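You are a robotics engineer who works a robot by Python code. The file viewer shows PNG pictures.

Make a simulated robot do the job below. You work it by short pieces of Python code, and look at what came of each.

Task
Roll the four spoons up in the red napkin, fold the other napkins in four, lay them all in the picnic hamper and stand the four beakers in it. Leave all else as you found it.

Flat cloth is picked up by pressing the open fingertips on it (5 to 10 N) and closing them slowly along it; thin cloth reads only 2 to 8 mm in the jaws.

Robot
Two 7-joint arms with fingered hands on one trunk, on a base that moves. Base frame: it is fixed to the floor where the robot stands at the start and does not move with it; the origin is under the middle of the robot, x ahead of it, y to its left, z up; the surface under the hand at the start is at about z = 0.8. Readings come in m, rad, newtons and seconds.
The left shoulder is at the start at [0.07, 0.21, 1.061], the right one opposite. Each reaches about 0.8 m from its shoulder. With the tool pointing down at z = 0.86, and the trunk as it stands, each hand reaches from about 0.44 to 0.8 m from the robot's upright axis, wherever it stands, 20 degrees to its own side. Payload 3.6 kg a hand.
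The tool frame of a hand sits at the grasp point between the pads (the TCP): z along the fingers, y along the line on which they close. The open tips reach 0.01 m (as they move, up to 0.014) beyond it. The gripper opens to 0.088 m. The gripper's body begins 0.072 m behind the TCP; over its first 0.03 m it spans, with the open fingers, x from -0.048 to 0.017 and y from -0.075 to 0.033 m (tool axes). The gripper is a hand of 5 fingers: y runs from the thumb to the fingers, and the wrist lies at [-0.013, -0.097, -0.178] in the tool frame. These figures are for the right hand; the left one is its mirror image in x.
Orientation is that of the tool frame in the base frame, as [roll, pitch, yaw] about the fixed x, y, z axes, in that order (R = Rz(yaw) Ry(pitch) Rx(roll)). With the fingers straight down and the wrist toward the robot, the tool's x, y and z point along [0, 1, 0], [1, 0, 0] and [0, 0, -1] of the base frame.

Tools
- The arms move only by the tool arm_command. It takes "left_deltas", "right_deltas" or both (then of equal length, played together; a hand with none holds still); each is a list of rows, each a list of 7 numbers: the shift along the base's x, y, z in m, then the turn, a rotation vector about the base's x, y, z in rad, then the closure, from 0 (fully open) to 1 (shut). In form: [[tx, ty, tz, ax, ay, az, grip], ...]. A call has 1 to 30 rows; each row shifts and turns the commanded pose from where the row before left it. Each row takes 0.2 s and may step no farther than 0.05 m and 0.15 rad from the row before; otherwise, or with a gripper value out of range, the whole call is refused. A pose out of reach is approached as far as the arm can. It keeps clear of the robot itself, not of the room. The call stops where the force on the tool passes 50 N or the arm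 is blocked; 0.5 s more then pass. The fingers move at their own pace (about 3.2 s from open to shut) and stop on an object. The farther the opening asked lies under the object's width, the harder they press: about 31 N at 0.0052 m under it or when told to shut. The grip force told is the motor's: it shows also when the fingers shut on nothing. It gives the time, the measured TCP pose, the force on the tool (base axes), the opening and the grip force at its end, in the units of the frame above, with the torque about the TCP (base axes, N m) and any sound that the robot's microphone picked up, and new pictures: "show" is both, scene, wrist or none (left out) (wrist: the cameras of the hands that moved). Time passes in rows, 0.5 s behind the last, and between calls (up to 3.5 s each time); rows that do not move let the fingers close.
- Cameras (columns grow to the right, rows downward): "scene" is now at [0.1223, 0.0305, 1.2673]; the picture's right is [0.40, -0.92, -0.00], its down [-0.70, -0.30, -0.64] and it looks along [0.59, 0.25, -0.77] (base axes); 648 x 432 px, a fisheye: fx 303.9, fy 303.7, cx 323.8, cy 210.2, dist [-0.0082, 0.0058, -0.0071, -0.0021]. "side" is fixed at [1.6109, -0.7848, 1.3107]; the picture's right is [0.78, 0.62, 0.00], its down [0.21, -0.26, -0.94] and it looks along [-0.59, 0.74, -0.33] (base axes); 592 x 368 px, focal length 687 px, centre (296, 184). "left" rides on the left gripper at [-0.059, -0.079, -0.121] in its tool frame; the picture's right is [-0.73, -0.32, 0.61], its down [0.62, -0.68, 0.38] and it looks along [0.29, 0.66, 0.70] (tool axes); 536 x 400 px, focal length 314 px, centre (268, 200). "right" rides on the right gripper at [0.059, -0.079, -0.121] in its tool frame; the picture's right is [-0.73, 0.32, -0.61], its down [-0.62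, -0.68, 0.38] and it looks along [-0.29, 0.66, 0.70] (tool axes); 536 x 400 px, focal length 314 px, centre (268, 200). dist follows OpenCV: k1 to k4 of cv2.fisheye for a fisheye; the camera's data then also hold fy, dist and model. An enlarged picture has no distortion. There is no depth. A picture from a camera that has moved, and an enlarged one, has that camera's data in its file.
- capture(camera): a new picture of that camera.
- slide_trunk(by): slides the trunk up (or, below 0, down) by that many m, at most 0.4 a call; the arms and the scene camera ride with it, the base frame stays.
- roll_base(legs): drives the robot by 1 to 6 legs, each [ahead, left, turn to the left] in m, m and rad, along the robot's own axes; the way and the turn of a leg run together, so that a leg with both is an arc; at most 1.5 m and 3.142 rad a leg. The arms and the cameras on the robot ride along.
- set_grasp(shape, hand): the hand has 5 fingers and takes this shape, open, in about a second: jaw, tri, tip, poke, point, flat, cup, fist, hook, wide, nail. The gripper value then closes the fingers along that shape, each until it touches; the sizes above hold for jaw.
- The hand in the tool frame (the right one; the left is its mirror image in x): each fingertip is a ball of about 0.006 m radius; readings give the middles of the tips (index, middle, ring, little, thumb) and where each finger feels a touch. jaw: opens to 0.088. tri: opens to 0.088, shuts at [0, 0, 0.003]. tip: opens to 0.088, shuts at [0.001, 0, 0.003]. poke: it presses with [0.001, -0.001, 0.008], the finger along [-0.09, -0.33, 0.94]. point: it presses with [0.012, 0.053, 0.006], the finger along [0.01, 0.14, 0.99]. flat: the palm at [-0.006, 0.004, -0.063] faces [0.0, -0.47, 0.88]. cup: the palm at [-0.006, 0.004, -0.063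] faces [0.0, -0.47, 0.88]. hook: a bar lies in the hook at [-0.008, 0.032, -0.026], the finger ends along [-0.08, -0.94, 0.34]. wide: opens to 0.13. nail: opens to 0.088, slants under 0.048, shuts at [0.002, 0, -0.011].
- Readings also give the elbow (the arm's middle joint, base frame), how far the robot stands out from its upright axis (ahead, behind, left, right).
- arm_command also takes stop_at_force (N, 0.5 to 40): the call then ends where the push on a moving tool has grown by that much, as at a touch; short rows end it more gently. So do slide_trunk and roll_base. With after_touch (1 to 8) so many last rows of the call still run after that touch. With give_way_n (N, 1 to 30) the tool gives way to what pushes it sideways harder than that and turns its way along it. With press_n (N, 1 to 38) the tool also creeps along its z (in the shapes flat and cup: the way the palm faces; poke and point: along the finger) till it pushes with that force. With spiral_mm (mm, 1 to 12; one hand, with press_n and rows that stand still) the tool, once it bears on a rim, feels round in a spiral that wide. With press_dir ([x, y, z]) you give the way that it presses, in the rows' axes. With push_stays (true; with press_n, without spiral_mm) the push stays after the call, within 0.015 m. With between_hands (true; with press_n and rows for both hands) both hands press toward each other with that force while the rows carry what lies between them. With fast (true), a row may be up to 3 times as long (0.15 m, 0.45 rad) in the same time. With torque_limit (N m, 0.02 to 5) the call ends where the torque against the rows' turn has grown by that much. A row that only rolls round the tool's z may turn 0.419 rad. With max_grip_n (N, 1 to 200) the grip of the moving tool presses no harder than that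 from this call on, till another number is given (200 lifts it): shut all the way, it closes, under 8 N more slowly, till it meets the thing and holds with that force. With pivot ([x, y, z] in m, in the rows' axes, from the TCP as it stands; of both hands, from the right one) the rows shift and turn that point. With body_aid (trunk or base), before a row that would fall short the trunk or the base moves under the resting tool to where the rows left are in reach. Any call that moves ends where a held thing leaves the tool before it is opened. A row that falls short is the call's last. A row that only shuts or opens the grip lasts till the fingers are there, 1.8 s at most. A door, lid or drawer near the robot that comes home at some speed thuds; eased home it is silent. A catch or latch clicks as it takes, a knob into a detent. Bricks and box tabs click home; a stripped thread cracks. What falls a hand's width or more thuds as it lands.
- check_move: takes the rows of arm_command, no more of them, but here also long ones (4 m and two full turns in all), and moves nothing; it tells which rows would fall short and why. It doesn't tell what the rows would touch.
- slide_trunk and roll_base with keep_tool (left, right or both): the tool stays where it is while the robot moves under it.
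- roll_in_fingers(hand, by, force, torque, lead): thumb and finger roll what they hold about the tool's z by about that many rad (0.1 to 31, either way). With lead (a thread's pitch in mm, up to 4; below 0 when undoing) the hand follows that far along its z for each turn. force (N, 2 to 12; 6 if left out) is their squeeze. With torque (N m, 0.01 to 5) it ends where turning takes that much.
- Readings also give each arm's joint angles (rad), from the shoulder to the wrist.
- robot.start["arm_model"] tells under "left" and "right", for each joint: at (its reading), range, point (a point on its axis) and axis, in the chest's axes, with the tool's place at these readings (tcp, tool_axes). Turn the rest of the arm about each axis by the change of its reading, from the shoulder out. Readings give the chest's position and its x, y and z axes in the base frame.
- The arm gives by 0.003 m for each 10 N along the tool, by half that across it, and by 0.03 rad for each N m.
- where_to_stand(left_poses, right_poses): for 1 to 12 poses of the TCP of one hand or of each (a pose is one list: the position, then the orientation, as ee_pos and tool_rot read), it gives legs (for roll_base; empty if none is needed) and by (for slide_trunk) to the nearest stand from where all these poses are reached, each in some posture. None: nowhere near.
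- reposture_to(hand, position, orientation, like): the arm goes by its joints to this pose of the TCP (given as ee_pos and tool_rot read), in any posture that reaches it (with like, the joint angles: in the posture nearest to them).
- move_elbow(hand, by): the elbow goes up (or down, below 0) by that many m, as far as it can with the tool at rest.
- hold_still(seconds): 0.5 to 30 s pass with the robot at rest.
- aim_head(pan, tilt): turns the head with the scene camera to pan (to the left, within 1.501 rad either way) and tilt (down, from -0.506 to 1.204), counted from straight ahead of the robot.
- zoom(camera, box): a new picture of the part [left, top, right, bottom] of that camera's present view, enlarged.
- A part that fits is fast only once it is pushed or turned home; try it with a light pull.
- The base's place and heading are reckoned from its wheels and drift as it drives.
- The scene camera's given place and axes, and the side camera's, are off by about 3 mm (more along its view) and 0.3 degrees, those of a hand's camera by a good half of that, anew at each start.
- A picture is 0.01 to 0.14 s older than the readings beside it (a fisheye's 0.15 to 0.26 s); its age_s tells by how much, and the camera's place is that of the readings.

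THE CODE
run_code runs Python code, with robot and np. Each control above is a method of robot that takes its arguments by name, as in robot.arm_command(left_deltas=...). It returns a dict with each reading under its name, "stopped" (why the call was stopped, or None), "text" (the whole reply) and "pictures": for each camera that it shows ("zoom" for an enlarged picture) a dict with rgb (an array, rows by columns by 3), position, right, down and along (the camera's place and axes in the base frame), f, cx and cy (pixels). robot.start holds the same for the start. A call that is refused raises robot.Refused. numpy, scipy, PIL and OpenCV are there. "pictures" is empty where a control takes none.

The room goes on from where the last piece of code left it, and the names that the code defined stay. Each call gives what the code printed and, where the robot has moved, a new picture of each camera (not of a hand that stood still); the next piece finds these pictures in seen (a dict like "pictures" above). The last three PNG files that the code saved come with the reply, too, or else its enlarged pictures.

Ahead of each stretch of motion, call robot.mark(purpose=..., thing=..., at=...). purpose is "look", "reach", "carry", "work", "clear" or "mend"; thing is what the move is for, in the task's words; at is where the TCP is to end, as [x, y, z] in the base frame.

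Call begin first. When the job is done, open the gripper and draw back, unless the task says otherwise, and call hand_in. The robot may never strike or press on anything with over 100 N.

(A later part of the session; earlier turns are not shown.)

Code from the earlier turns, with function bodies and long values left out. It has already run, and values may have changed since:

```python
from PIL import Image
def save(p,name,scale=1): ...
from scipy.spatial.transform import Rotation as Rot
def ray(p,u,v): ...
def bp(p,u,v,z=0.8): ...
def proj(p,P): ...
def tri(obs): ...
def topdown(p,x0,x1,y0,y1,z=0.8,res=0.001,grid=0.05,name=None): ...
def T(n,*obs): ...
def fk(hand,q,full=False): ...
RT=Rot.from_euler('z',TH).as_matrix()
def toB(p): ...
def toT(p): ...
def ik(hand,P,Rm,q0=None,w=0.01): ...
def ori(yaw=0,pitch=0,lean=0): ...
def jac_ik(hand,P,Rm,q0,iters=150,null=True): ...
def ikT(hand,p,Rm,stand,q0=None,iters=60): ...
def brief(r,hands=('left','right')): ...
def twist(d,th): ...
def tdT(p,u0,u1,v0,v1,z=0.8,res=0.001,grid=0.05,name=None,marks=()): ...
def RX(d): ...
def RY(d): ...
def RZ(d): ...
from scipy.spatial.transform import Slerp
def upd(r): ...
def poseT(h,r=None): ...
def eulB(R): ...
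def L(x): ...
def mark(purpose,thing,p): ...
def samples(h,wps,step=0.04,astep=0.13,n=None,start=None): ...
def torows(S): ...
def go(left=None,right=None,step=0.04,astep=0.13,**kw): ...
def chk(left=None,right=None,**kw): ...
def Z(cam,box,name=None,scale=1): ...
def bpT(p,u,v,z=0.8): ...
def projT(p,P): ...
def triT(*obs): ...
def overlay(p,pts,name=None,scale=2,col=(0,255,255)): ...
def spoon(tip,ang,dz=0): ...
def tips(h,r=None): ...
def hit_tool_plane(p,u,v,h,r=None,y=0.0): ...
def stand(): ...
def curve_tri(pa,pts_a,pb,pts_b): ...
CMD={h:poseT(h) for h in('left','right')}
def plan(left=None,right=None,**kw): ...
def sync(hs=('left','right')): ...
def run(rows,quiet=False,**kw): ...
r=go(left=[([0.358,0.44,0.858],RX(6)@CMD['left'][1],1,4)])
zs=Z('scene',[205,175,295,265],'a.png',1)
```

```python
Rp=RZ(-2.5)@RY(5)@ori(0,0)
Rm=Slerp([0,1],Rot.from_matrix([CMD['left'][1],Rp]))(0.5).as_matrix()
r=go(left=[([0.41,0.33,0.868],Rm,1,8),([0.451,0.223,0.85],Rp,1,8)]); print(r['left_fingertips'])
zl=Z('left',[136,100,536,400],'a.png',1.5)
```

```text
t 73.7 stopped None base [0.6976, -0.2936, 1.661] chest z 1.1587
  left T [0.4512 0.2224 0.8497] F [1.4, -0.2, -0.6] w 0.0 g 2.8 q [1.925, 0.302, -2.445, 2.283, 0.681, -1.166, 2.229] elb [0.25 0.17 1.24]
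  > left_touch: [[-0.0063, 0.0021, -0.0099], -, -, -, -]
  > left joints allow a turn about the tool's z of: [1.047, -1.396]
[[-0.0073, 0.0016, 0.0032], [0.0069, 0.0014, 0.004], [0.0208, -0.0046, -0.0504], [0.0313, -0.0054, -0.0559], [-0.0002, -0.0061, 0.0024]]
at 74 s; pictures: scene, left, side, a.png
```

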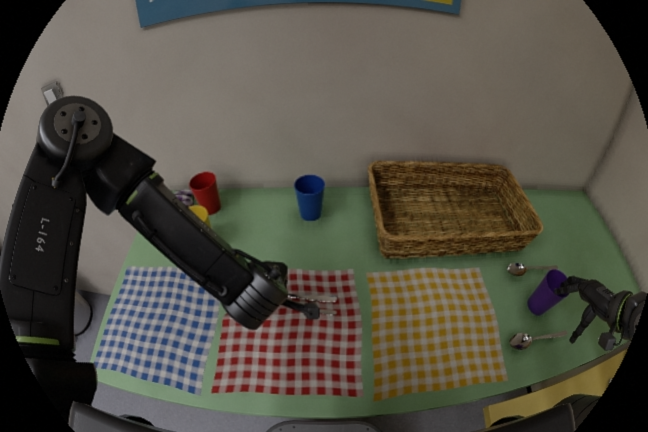

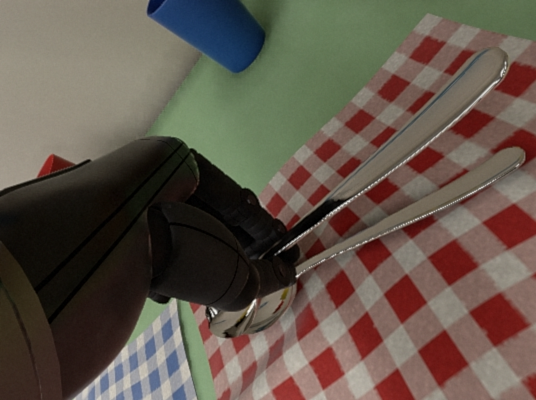

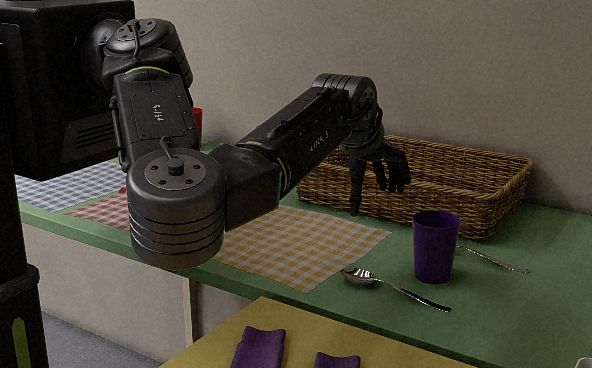

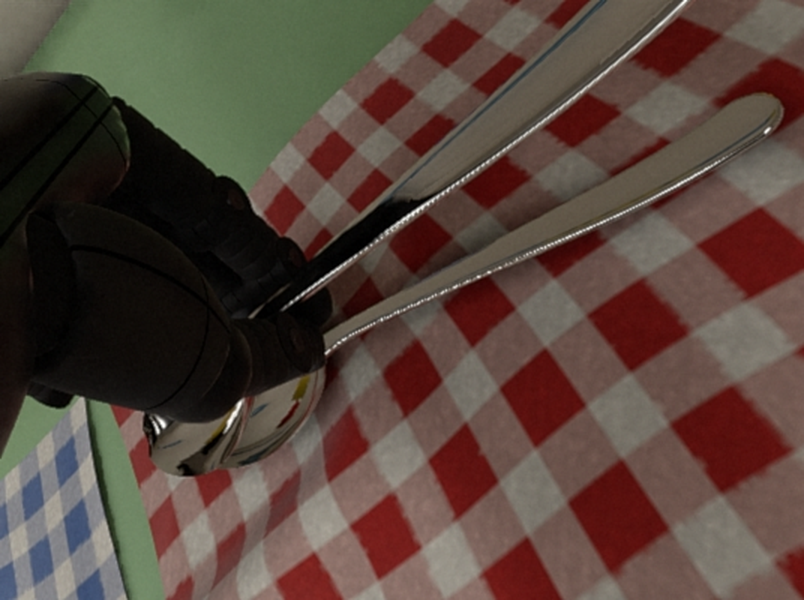

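```python
zs=Z('scene',[280,275,350,345],'a.png',1)
print(hit_tool_plane(seen['left'],500,50,'left',y=-0.001),hit_tool_plane(seen['left'],207,312,'left',y=-0.003))
print(bpT(seen['left'],524,152,0.807), bpT(seen['left'],297,276,0.82))
```

```text
(array([0.5688, 0.216 , 0.8598]), array([-0.1164, -0.001 , -0.0203])) (array([0.4075, 0.2215, 0.8607]), array([ 0.0444, -0.003 , -0.0072]))
[0.5608 0.2058 0.807 ] [0.4414 0.2266 0.82  ]
at 74 s; pictures: a.png
```

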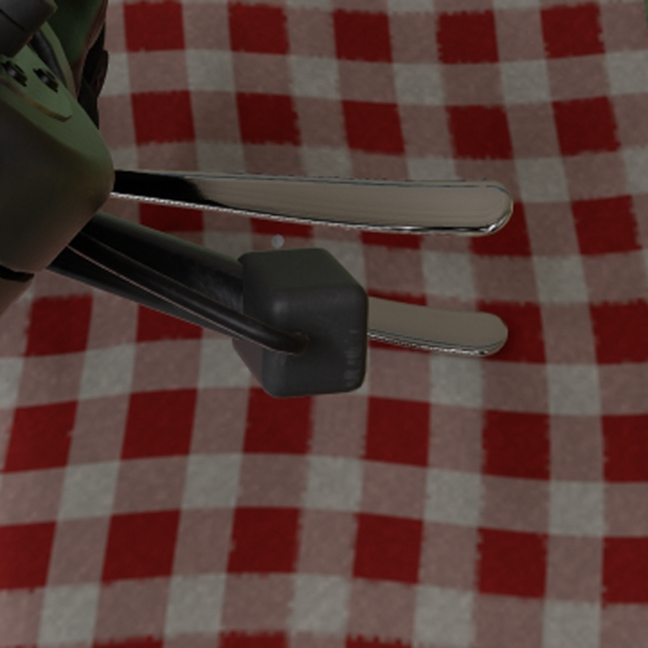

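```python
print(triT((zs,513,206),(seen['left'],502,50)))
Rp=RZ(-3.5)@RY(-5)@ori(0,0)
r=go(left=[([0.452,0.2245,0.8315],Rp,1,4),(None,None,0.86,3),(None,None,0.76,2)])
zl=Z('left',[136,100,536,400],'a.png',1.5)
```

```text
(array([0.5616, 0.2036, 0.8754]), array([0.0008, 0.0008]))
t 76.9 stopped None base [0.6976, -0.2936, 1.661] chest z 1.1601
  left T [0.4517 0.224  0.8315] F [1.5, 0.3, 0.3] w 0.0203 g 0.0 q [1.766, 0.513, -2.389, 2.278, 0.454, -1.107, 2.189] elb [0.19 0.16 1.19]
  > left joints allow a turn about the tool's z of: [1.047, -1.222]
at 77 s; pictures: scene, left, side, a.png
```

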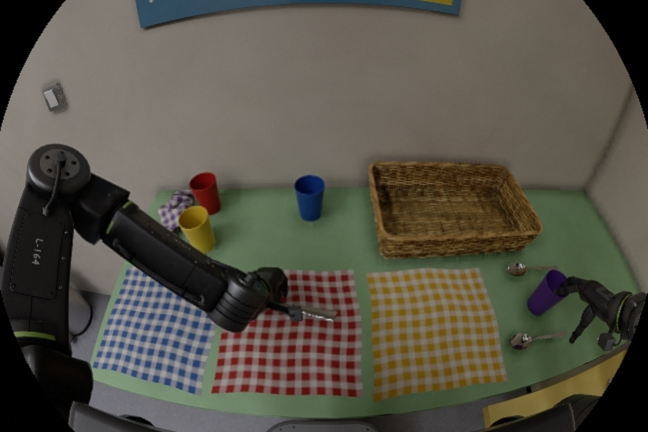

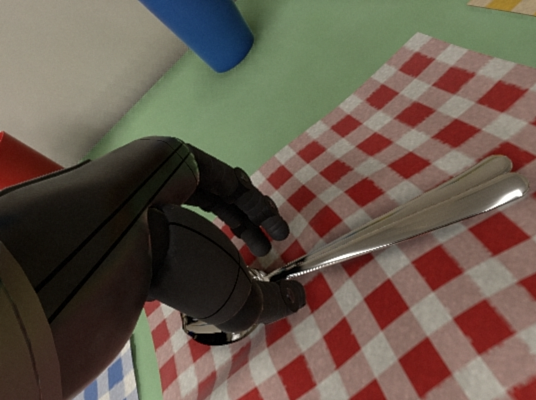

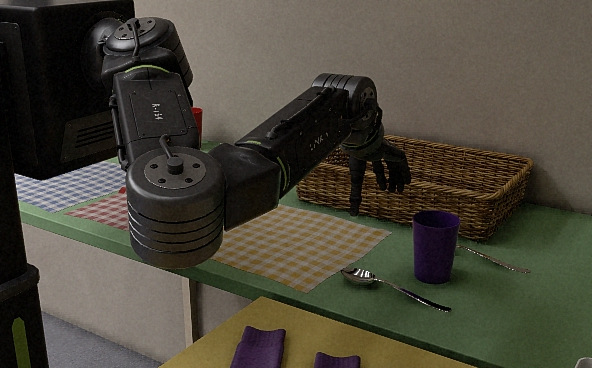

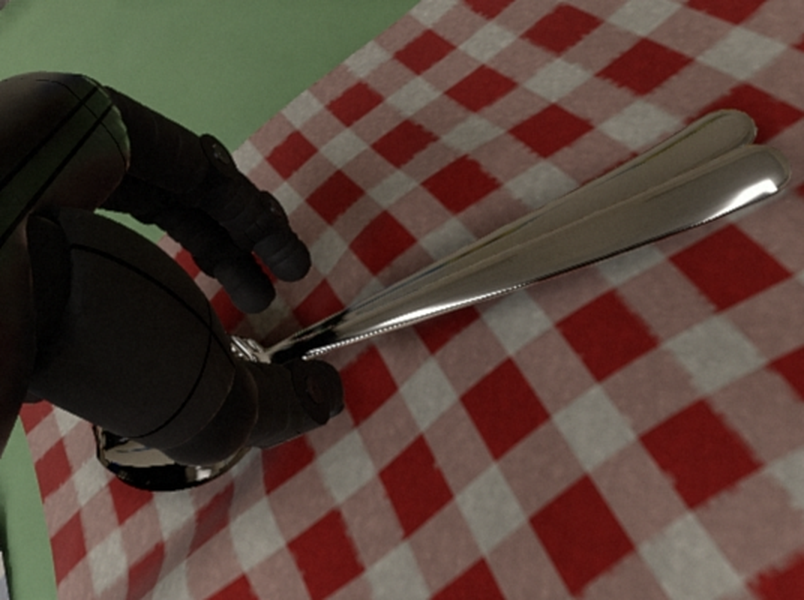

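```python
mark('clear','spoon',[0.25,0.26,0.95])
r=go(left=[([0.45,0.224,0.87],None,0.7,2),([0.36,0.24,0.94],ori(0,0),0.6),([0.24,0.25,0.96],ori(0,0),0.55)])
mark('reach','spoon',[0.999,0.0965,0.814])
r=upd(robot.set_grasp(shape='tri',hand='right')); sync(['right'])
R3=RZ(-2)@RY(8)@ori(0,3)
chk(right=[([0.998,0.085,0.90],R3,0.6),([0.999,0.095,0.85],R3,0.72),([0.999,0.0965,0.814],R3,0.72)])
r=go(right=[([0.995,0.075,0.92],R3,0.5,5),([0.999,0.093,0.85],R3,0.72,4),(None,None,None,2)])
zs=Z('scene',[225,270,355,350]); zr=Z('right',[0,100,400,400])
a=tdT(zs,0.35,0.60,0.16,0.30,z=0.812,res=0.0003,grid=0.02); b=tdT(zr,0.91,1.16,0.03,0.17,z=0.817,res=0.0003,grid=0.01)
Image.fromarray(np.vstack([a[:460,:830],b[:460,:830]])).save('a.png')
```

```text
t 80.0 stopped None base [0.6976, -0.2936, 1.661] chest z 1.1591
  left T [0.2404 0.2499 0.9599] F [1.4, -0.2, -0.5] w 0.0386 g 0.0 q [2.04, 1.443, -2.143, 2.332, 0.993, -1.073, 1.047] elb [ 0.02 -0.05  1.17]
  > left joints allow a turn about the tool's z of: [2.269, -0.873]
check 5 : every row is in reach
right fingertips at the last pose, as now bent (base frame): [[1.123, 0.086, 0.816], [1.136, 0.087, 0.813], [1.16, 0.03, 0.854], [1.169, 0.029, 0.857], [1.135, -0.013, 0.81]]
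t 83.3 stopped None base [0.6976, -0.2936, 1.661] chest z 1.1595
  right T [0.9989 0.0929 0.8497] F [-0.2, -0.2, -0.6] w 0.0232 g 0.0 q [1.841, 2.311, -2.173, 2.157, 1.391, -0.654, -0.086] elb [ 0.99 -0.3   1.09]
  > right joints allow a turn about the tool's z of: [1.047, -1.745]
at 83 s; pictures: scene, right, left, side, a.png
```

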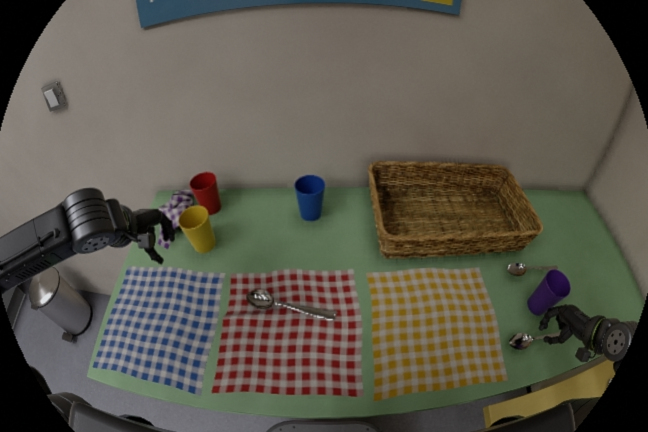

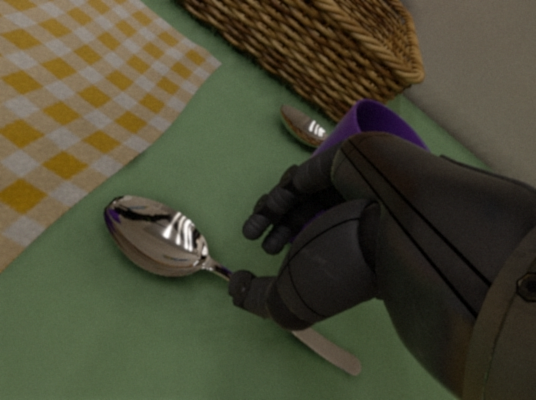

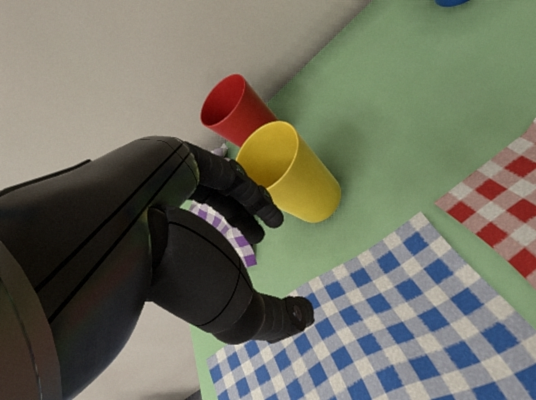

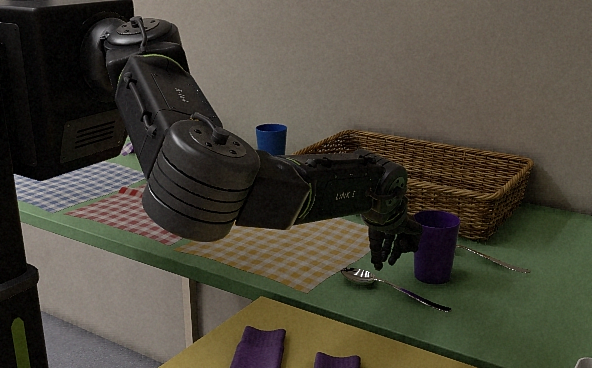

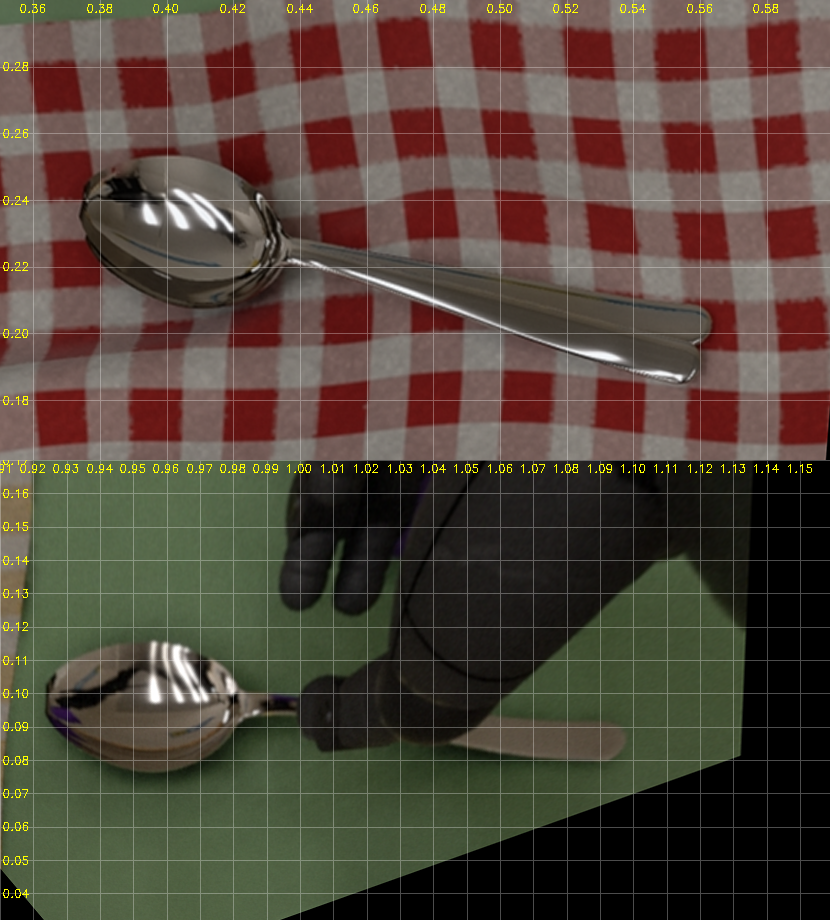

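```python
r=go(right=[([0.9965,0.097,0.8138],R3,0.74,3),(None,None,1.0,1),(None,None,1.0,3)],max_grip_n=5); print(r['right_fingertips'])
mark('carry','spoon',[0.452,0.222,0.836])
r=go(right=[([0.9965,0.095,0.845],None,1,5)]); print(r['right_fingertips'])
zz=Z('side',[310,210,480,320],'a.png',1.5)
```

```text
t 86.8 stopped None base [0.6976, -0.2936, 1.661] chest z 1.1604
  right T [0.9969 0.0966 0.8133] F [0.1, -0.3, -0.4] w 0.0 g 5.5 q [1.899, 2.278, -2.323, 2.089, 1.326, -0.567, -0.084] elb [ 0.99 -0.28  1.08]
  > right joints allow a turn about the tool's z of: [1.047, -2.094]
[[0.0081, 0.0038, 0.0025], [-0.0069, 0.0032, 0.0027], [-0.0213, -0.005, -0.0532], [-0.0305, -0.0046, -0.0581], [-0.0007, -0.0042, 0.0023]]
t 88.3 stopped None base [0.6976, -0.2936, 1.661] chest z 1.1604
  right T [0.9968 0.0944 0.8443] F [0.0, -0.3, -1.3] w 0.0 g 3.0 q [1.84, 2.297, -2.197, 2.15, 1.37, -0.63, -0.07] elb [ 0.99 -0.29  1.1 ]
  > right joints allow a turn about the tool's z of: [1.047, -1.745]
[[0.0072, 0.004, 0.0024], [-0.0087, 0.0028, 0.0033], [-0.0213, -0.0052, -0.0528], [-0.0307, -0.0065, -0.0566], [-0.0007, -0.0042, 0.0023]]
at 88 s; pictures: scene, right, side, a.png
```

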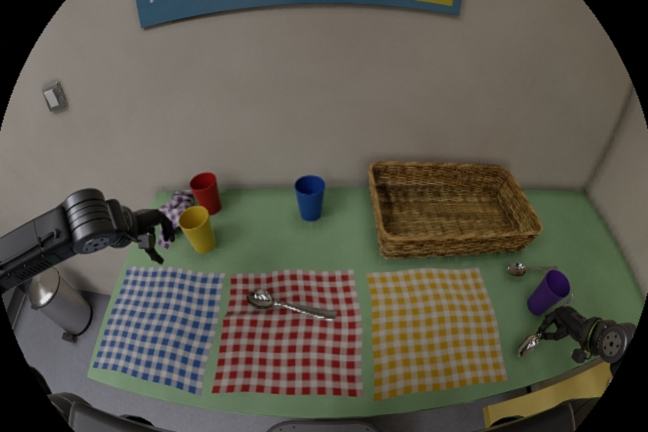

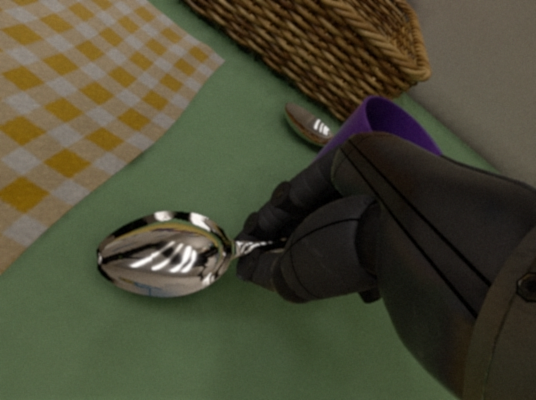

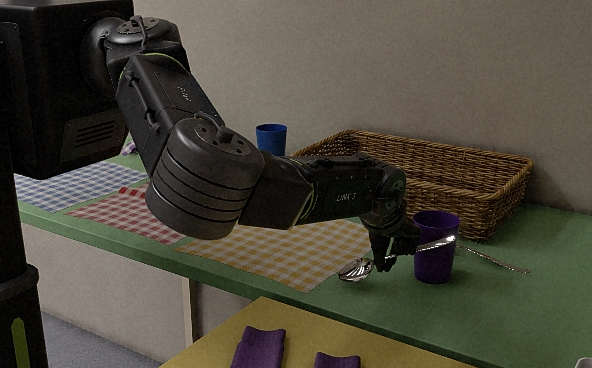

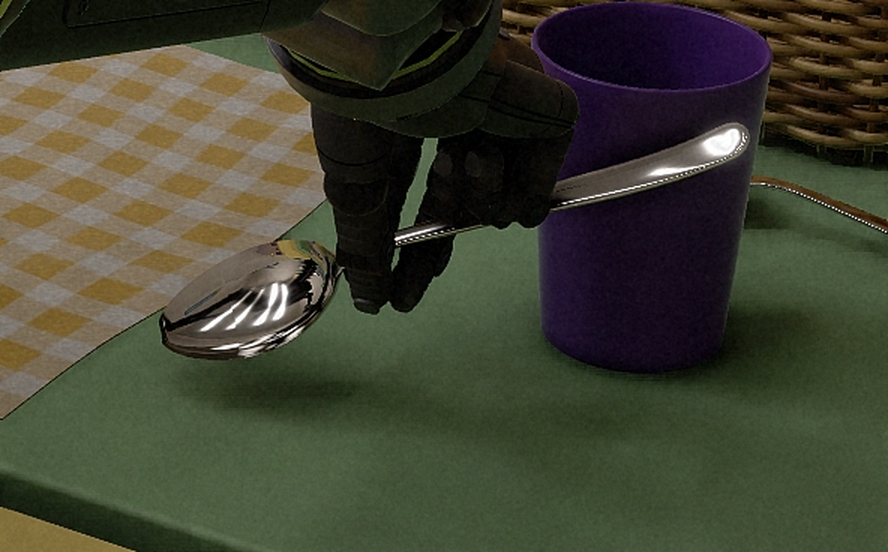

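```python
zs=Z('scene',[505,280,600,375],'a.png',1)
def sideT(p,du=0.009,dv=-0.005):
    q=dict(p); q['position']=np.array(p['position'])+RT@np.array([du,dv,0]); return q
tip=triT((seen['right'],98,260),(sideT(zz),162/1.5,322/1.5)); jn=triT((seen['right'],238,247),(sideT(zz),338/1.5,265/1.5)); print(tip,jn)
d=jn[0]-tip[0]; print(np.degrees(np.arctan2(d[1],d[0])),np.degrees(np.arcsin(d[2]/np.linalg.norm(d))))
for yaw in(-10,-20,-30):
  for ln in (8,15):
    print(yaw,ln,ikT('right',[0.452,0.222,0.84],RZ(yaw)@RY(ln)@ori(0,0),stand()))
```

```text
(array([0.9364, 0.067 , 0.8241]), array([0.0007, 0.0007])) (array([0.9842, 0.0933, 0.8462]), array([0.0006, 0.0006]))
28.813661159104907 22.04469069553388
-10 8 (array([ 1.7678, -0.1198, -2.2242,  1.9134,  0.9006, -1.2351,  2.5275]), np.float64(0.0), np.float64(0.0), np.float64(0.18), array([0.6875, 0.1808, 1.2027]))
-10 15 (array([ 1.6973, -0.0219, -2.1974,  1.9748,  0.7294, -1.2508,  2.5962]), np.float64(0.0), np.float64(0.0), np.float64(0.16), array([0.7168, 0.1872, 1.1827]))
-20 8 (array([ 1.7959, -0.1971, -2.2372,  1.8614,  1.036 , -1.2742,  2.6567]), np.float64(0.0), np.float64(0.0), np.float64(0.14), array([0.6646, 0.1742, 1.2096]))
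-20 15 (array([ 1.7341, -0.113 , -2.2166,  1.9327,  0.8595, -1.3066,  2.7544]), np.float64(0.0), np.float64(0.0), np.float64(0.11), array([0.6895, 0.1824, 1.1928]))
-30 8 (array([ 1.8131, -0.2632, -2.2445,  1.7975,  1.1757, -1.3076,  2.7613]), np.float64(0.0), np.float64(0.0), np.float64(0.11), array([0.6453, 0.1675, 1.213 ]))
-30 15 (array([ 1.7566, -0.1908, -2.2236,  1.8759,  0.9985, -1.3519,  2.8814]), np.float64(0.0), np.float64(0.0), np.float64(0.06), array([0.6663, 0.1763, 1.1984]))
at 88 s; pictures: a.png
```

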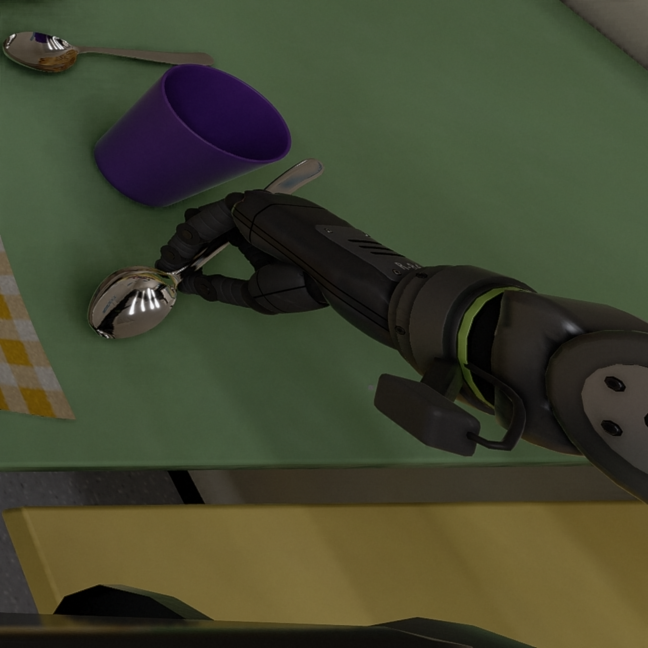

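```python
Rp=RZ(-32)@RY(8)@ori(0,0)
W=[([0.985,0.08,0.86],RZ(-15)@R3,1,4),([0.80,0.17,0.875],RZ(-22)@RY(10)@ori(0,1),1,9),([0.60,0.225,0.875],RZ(-28)@RY(10)@ori(0,0),1,9),([0.458,0.225,0.86],Rp,1,8)]
chk(right=W)
```

```text
check 30 : right hand would fall short: row 9, 10, 11, 12, 13, 14, 15, 16, 17, 18, 19, 20, 21, 22, 23, 24, 25, 26, 27, 28, 29, 30 (row 9: joint 4 at its end (1 is at the shoulder); short by 0.014 m and 0.0 rad; another posture of the arm reaches the last pose; with body_aid the robot looks for a place from which the rows are in reach)
right fingertips at the last pose, as now bent (base frame): [[0.577, 0.122, 0.858], [0.59, 0.114, 0.856], [0.604, 0.098, 0.908], [0.613, 0.092, 0.912], [0.58, 0.113, 0.858]]
at 88 s; pictures: scene, side
```

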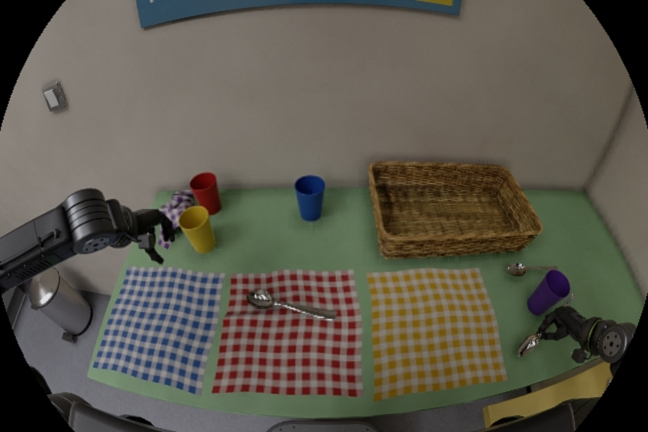

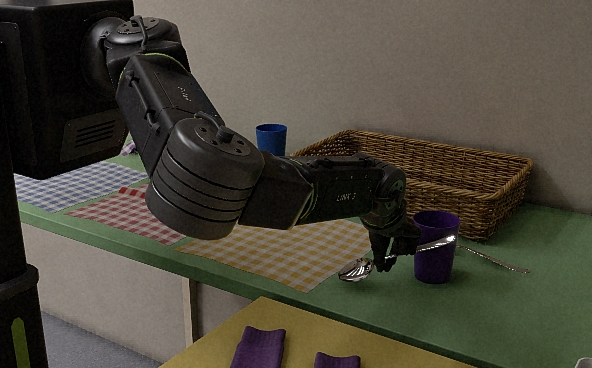

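```python
W=[([0.975,0.08,0.853],RZ(-10)@RY(14)@ori(0,0),1,3),([0.90,0.125,0.858],RZ(-12)@RY(14)@ori(0,0),1,4),([0.83,0.23,0.862],RZ(-15)@RY(12)@ori(0,0),1,5),([0.70,0.26,0.865],RZ(-20)@RY(10)@ori(0,-3),1,6),([0.57,0.245,0.868],RZ(-28)@RY(8)@ori(0,-3),1,6),([0.458,0.225,0.86],RZ(-32)@RY(8)@ori(0,-3),1,6)]
chk(right=W)
```

```text
check 30 : every row is in reach
right fingertips at the last pose, as now bent (base frame): [[0.577, 0.122, 0.858], [0.59, 0.114, 0.856], [0.606, 0.1, 0.909], [0.615, 0.095, 0.912], [0.58, 0.112, 0.858]]
at 88 s; pictures: scene, side
```

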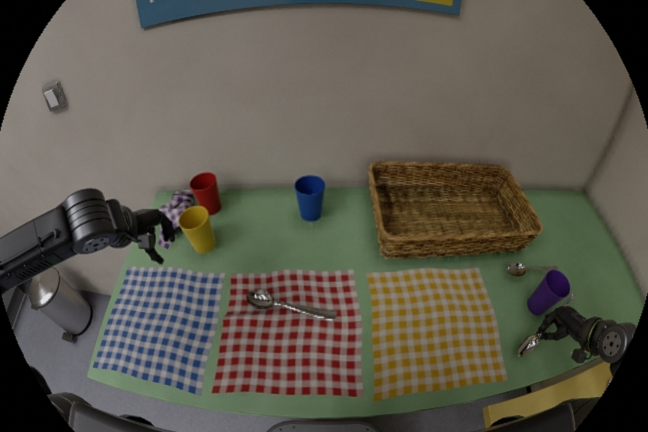

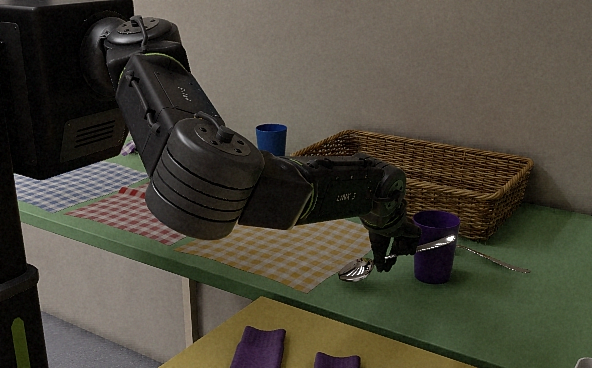

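```python
r=go(right=W); print(r['right_fingertips'])
zs=Z('scene',[235,265,345,345],'a.png',1.3)
```

```text
t 95.6 stopped None base [0.6976, -0.2936, 1.661] chest z 1.1608
  right T [0.4579 0.2247 0.8598] F [0.4, 0.3, -0.8] w 0.0 g 5.2 q [1.758, -0.12, -2.115, 1.852, 1.143, -1.408, 2.686] elb [0.68 0.18 1.2 ]
  > right_touch: [[0.0052, 0.0023, -0.0088], -, -, -, -]
  > right joints allow a turn about the tool's z of: [0.873, -4.887]
[[0.0077, 0.0028, 0.0029], [-0.0075, 0.0018, 0.0039], [-0.0207, -0.0047, -0.0534], [-0.0311, -0.005, -0.0578], [-0.0006, -0.0032, 0.0028]]
at 96 s; pictures: scene, right, side, a.png
```

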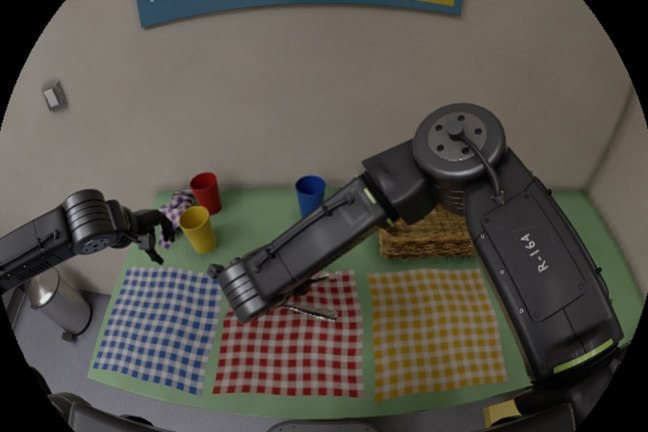

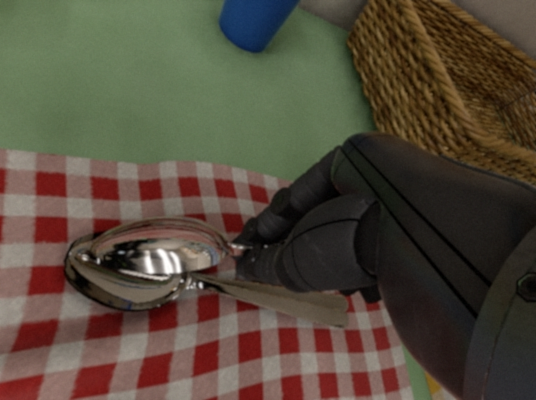

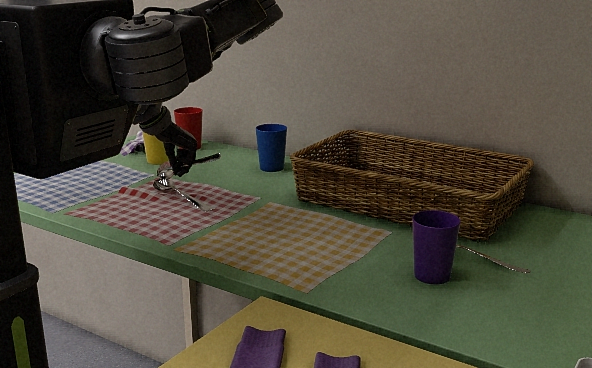

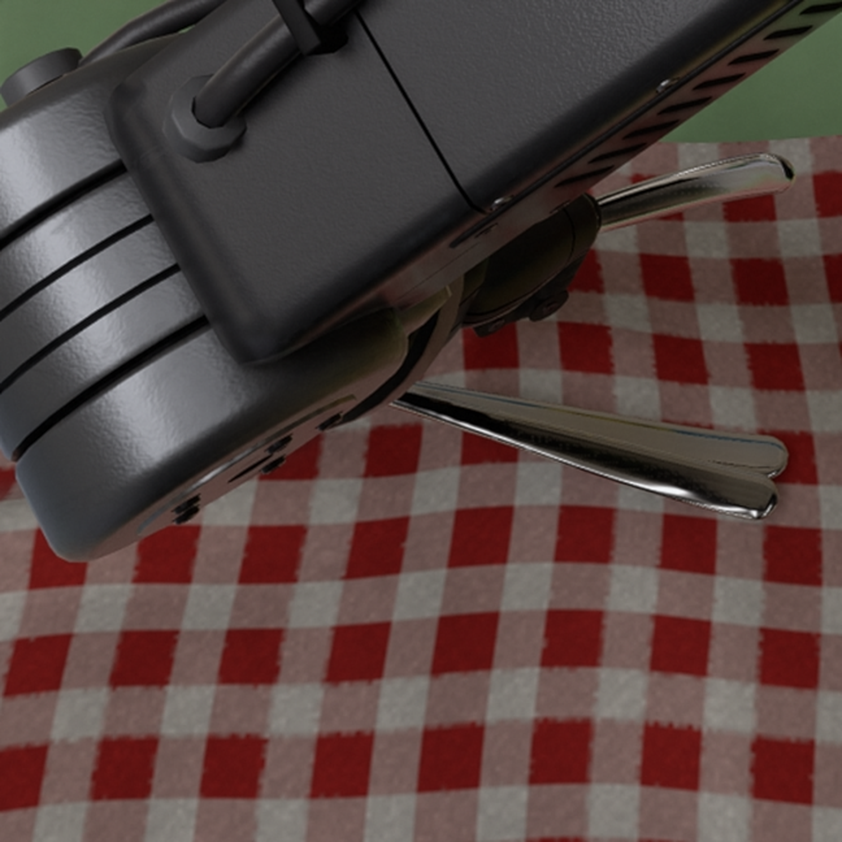

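```python
zz=Z('side',[135,135,235,215],'a.png',2); zr=Z('right',[40,170,300,340],'b.png',1.5)
```

```text
at 96 s; pictures: a.png, b.png
```

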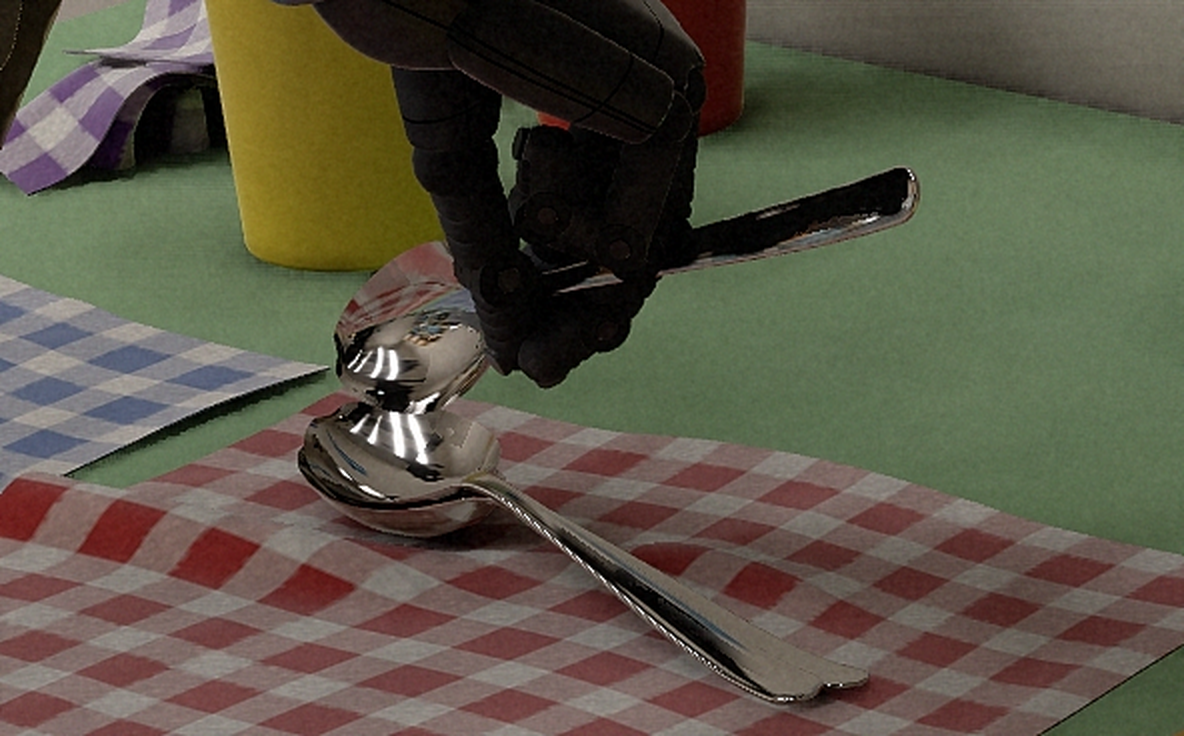

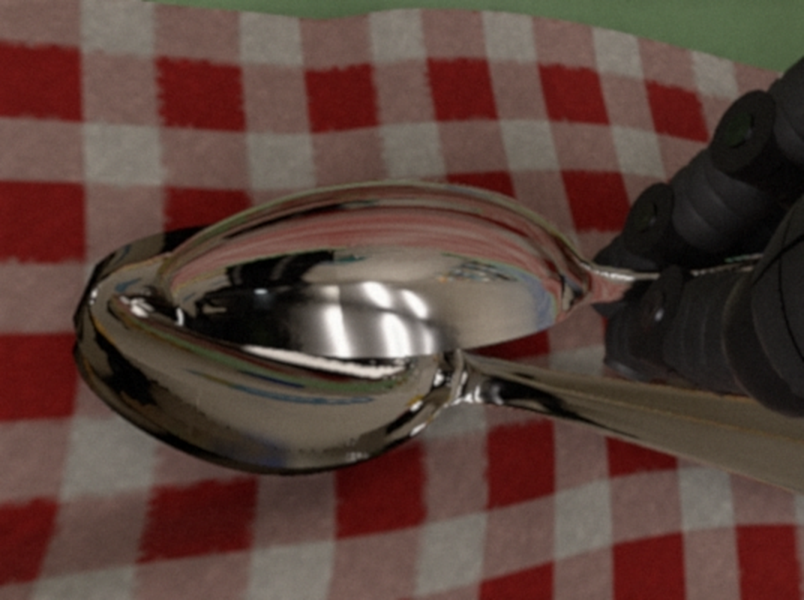

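```python
s_=sideT(zz)
tip=triT((zr,158/1.5,290/1.5),(s_,337/2,350/2)); end=triT((s_,914/2,190/2),(zs,793/1.3,175/1.3))
stip=triT((zr,76/1.5,335/1.5),(s_,299/2,462/2)); sj=triT((zr,470/1.5,378/1.5),(s_,482/2,483/2)); se=triT((s_,815/2,692/2),(zs,775/1.3,500/1.3))
print('held tip',tip,'end',end); print('stack tip',stip,'junction',sj,'end',se)
```

```text
held tip (array([0.388 , 0.234 , 0.8418]), array([0.0019, 0.0019])) end (array([0.5634, 0.2348, 0.9093]), array([0.0028, 0.0028]))
stack tip (array([0.3763, 0.2337, 0.8125]), array([0.0003, 0.0003])) junction (array([0.4387, 0.2265, 0.8206]), array([0.0023, 0.0023])) end (array([0.5614, 0.1967, 0.8051]), array([0.0032, 0.0032]))
at 96 s; pictures: none, as the robot has not moved
```

```python
Rq=RZ(-5)@RX(-22)@CMD['right'][1]
W=[([0.450,0.2235,0.85],Rq,1,4),([0.4475,0.2225,0.835],Rq,1,3)]
rows=plan(right=W); t=robot.check_move(**rows)['text']; print(t)
if 'every row' in t:
    r=go(right=W+[(None,None,0.86,3),(None,None,0.74,2)])
    zz=Z('side',[135,135,235,215],'a.png',1.5)
```

```text
every row is in reach
right fingertips at the last pose, as now bent (base frame): [[0.565, 0.116, 0.831], [0.577, 0.107, 0.831], [0.594, 0.115, 0.887], [0.603, 0.111, 0.893], [0.57, 0.108, 0.833]]
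t 99.4 stopped None base [0.6976, -0.2936, 1.661] chest z 1.1608
  right T [0.448  0.2228 0.835 ] F [0.7, 1.0, -0.5] w 0.0205 g 0.1 q [1.569, -0.049, -1.963, 1.576, 1.401, -1.407, 2.316] elb [0.7  0.19 1.15]
  > right joints allow a turn about the tool's z of: [0.698, -1.571]
at 100 s; pictures: scene, right, side, a.png
```

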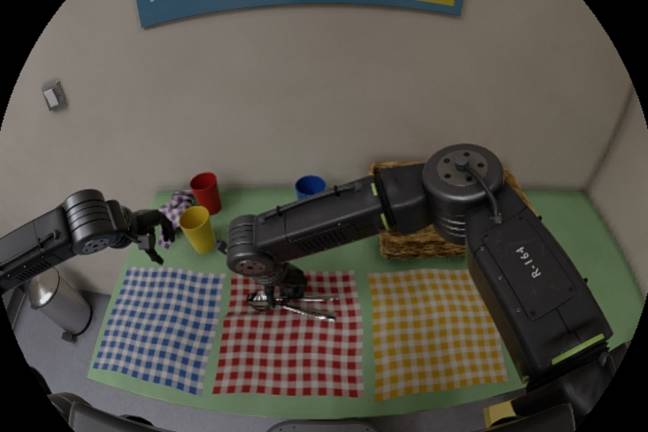

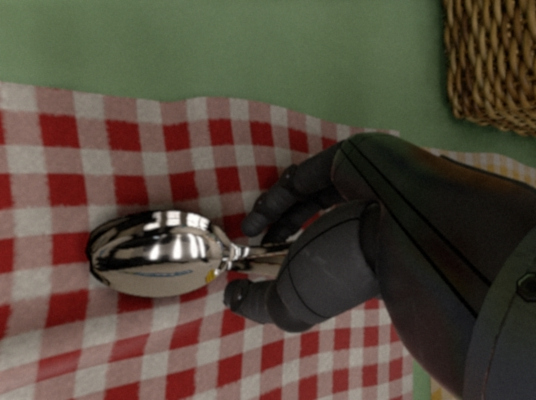

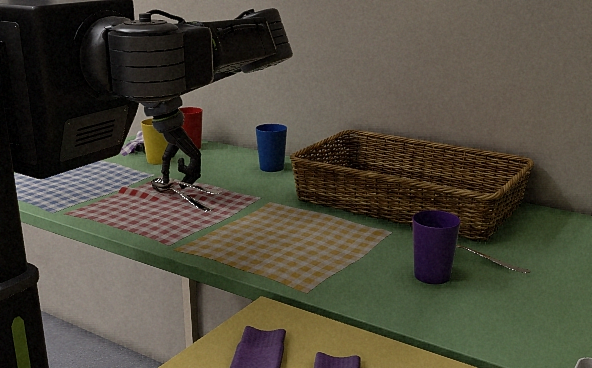

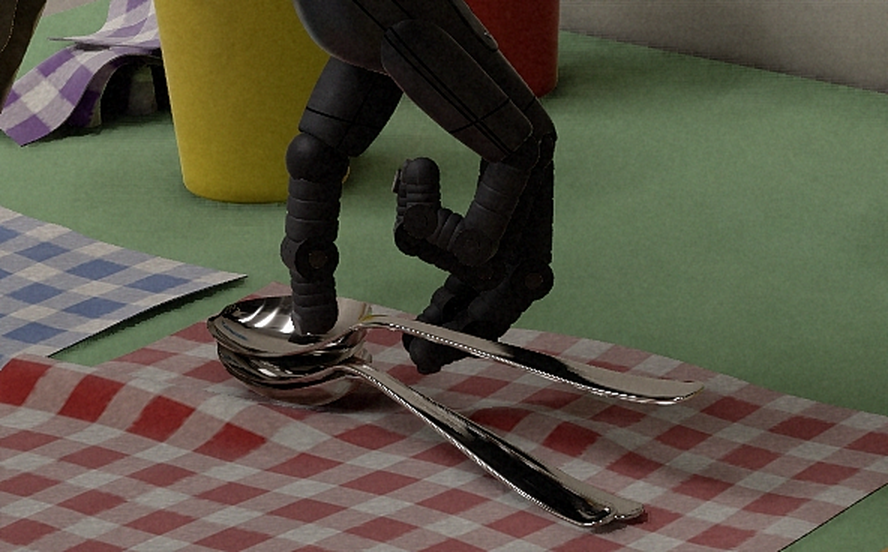

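```python
mark('clear','spoon',[0.46,0.235,0.89])
r=go(right=[([0.448,0.226,0.8365],None,0.58,3),([0.448,0.229,0.85],None,0.55,2),([0.46,0.235,0.885],RZ(-25)@RY(8)@ori(0,-12),0.55,2)])
zz=Z('side',[135,135,235,215],'a.png',1.5)
```

```text
t 101.9 stopped None base [0.6976, -0.2936, 1.661] chest z 1.1591
  right T [0.4607 0.2352 0.8845] F [0.0, 0.1, -1.5] w 0.0381 g 0.1 q [1.845, 0.007, -2.089, 1.878, 1.239, -1.206, 2.44] elb [0.72 0.18 1.23]
  > right joints allow a turn about the tool's z of: [1.396, -3.491]
at 102 s; pictures: scene, right, side, a.png
```

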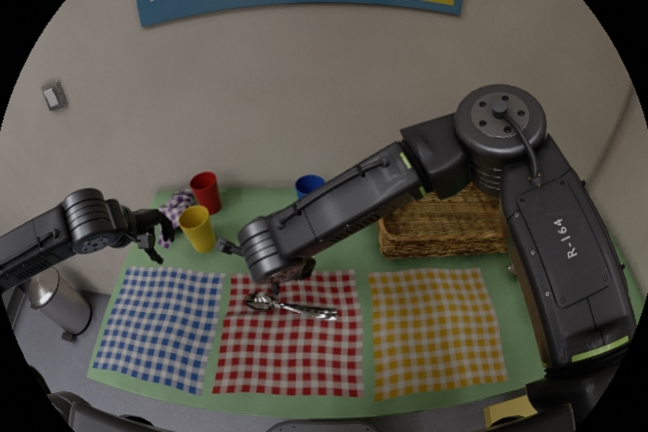

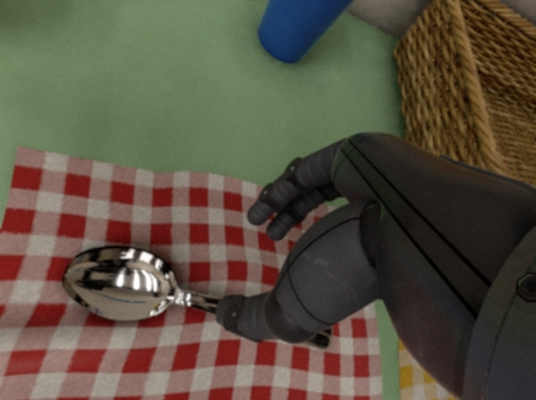

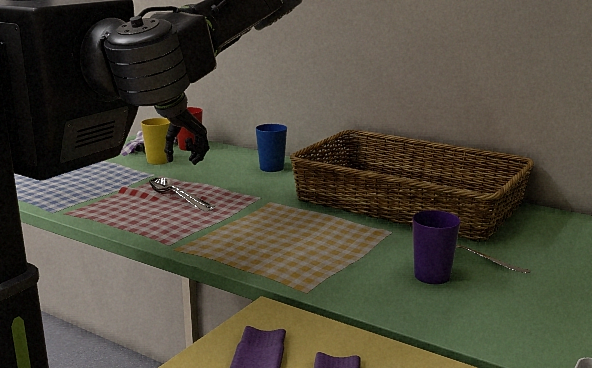

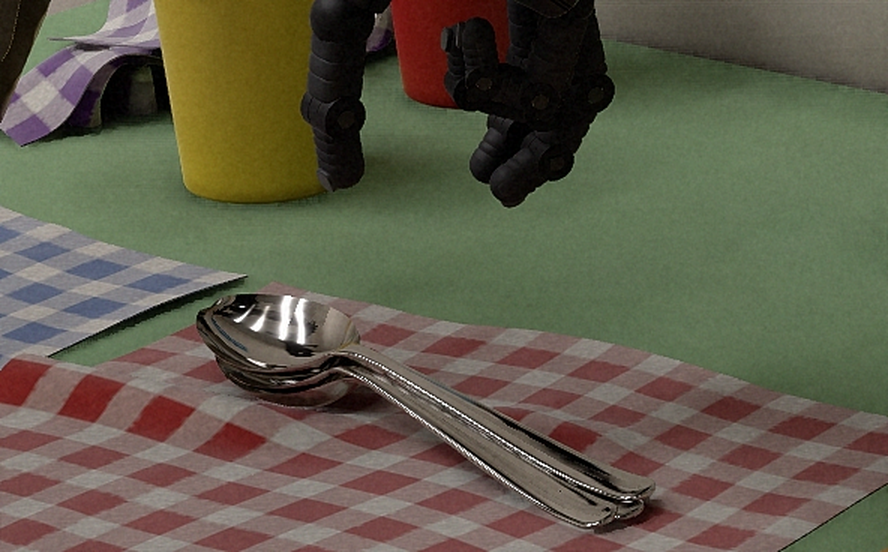

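```python
R4=RY(17)@ori(0,-5)
W=[([0.68,0.26,0.92],RY(10)@ori(-10,-8),0.65),([0.92,0.265,0.945],R4,0.72),([1.075,0.280,0.935],R4,0.75),([1.066,0.282,0.865],R4,0.76,4)]
mark('reach','spoon',[1.058,0.283,0.814])
rows=plan(right=W); t=robot.check_move(**rows)['text']; print(t)
if 'every row' in t:
    r=run(rows)
    zz=Z('side',[390,150,540,300],'a.png',1.5); zs=Z('scene',[490,220,600,330],'b.png',1.2)
```

```text
every row is in reach
right fingertips at the last pose, as now bent (base frame): [[1.17, 0.252, 0.861], [1.185, 0.254, 0.857], [1.216, 0.229, 0.904], [1.227, 0.229, 0.906], [1.185, 0.202, 0.864]]
t 107.4 stopped None base [0.6976, -0.2936, 1.661] chest z 1.1595
  right T [1.0671 0.282  0.8649] F [0.8, 0.5, -1.1] w 0.0221 g 0.1 q [1.656, 1.463, -2.08, 1.281, 2.265, -0.728, -0.466] elb [ 1.05 -0.06  1.15]
  > right joints allow a turn about the tool's z of: [2.094, -0.698]
at 107 s; pictures: scene, right, side, a.png, b.png
```

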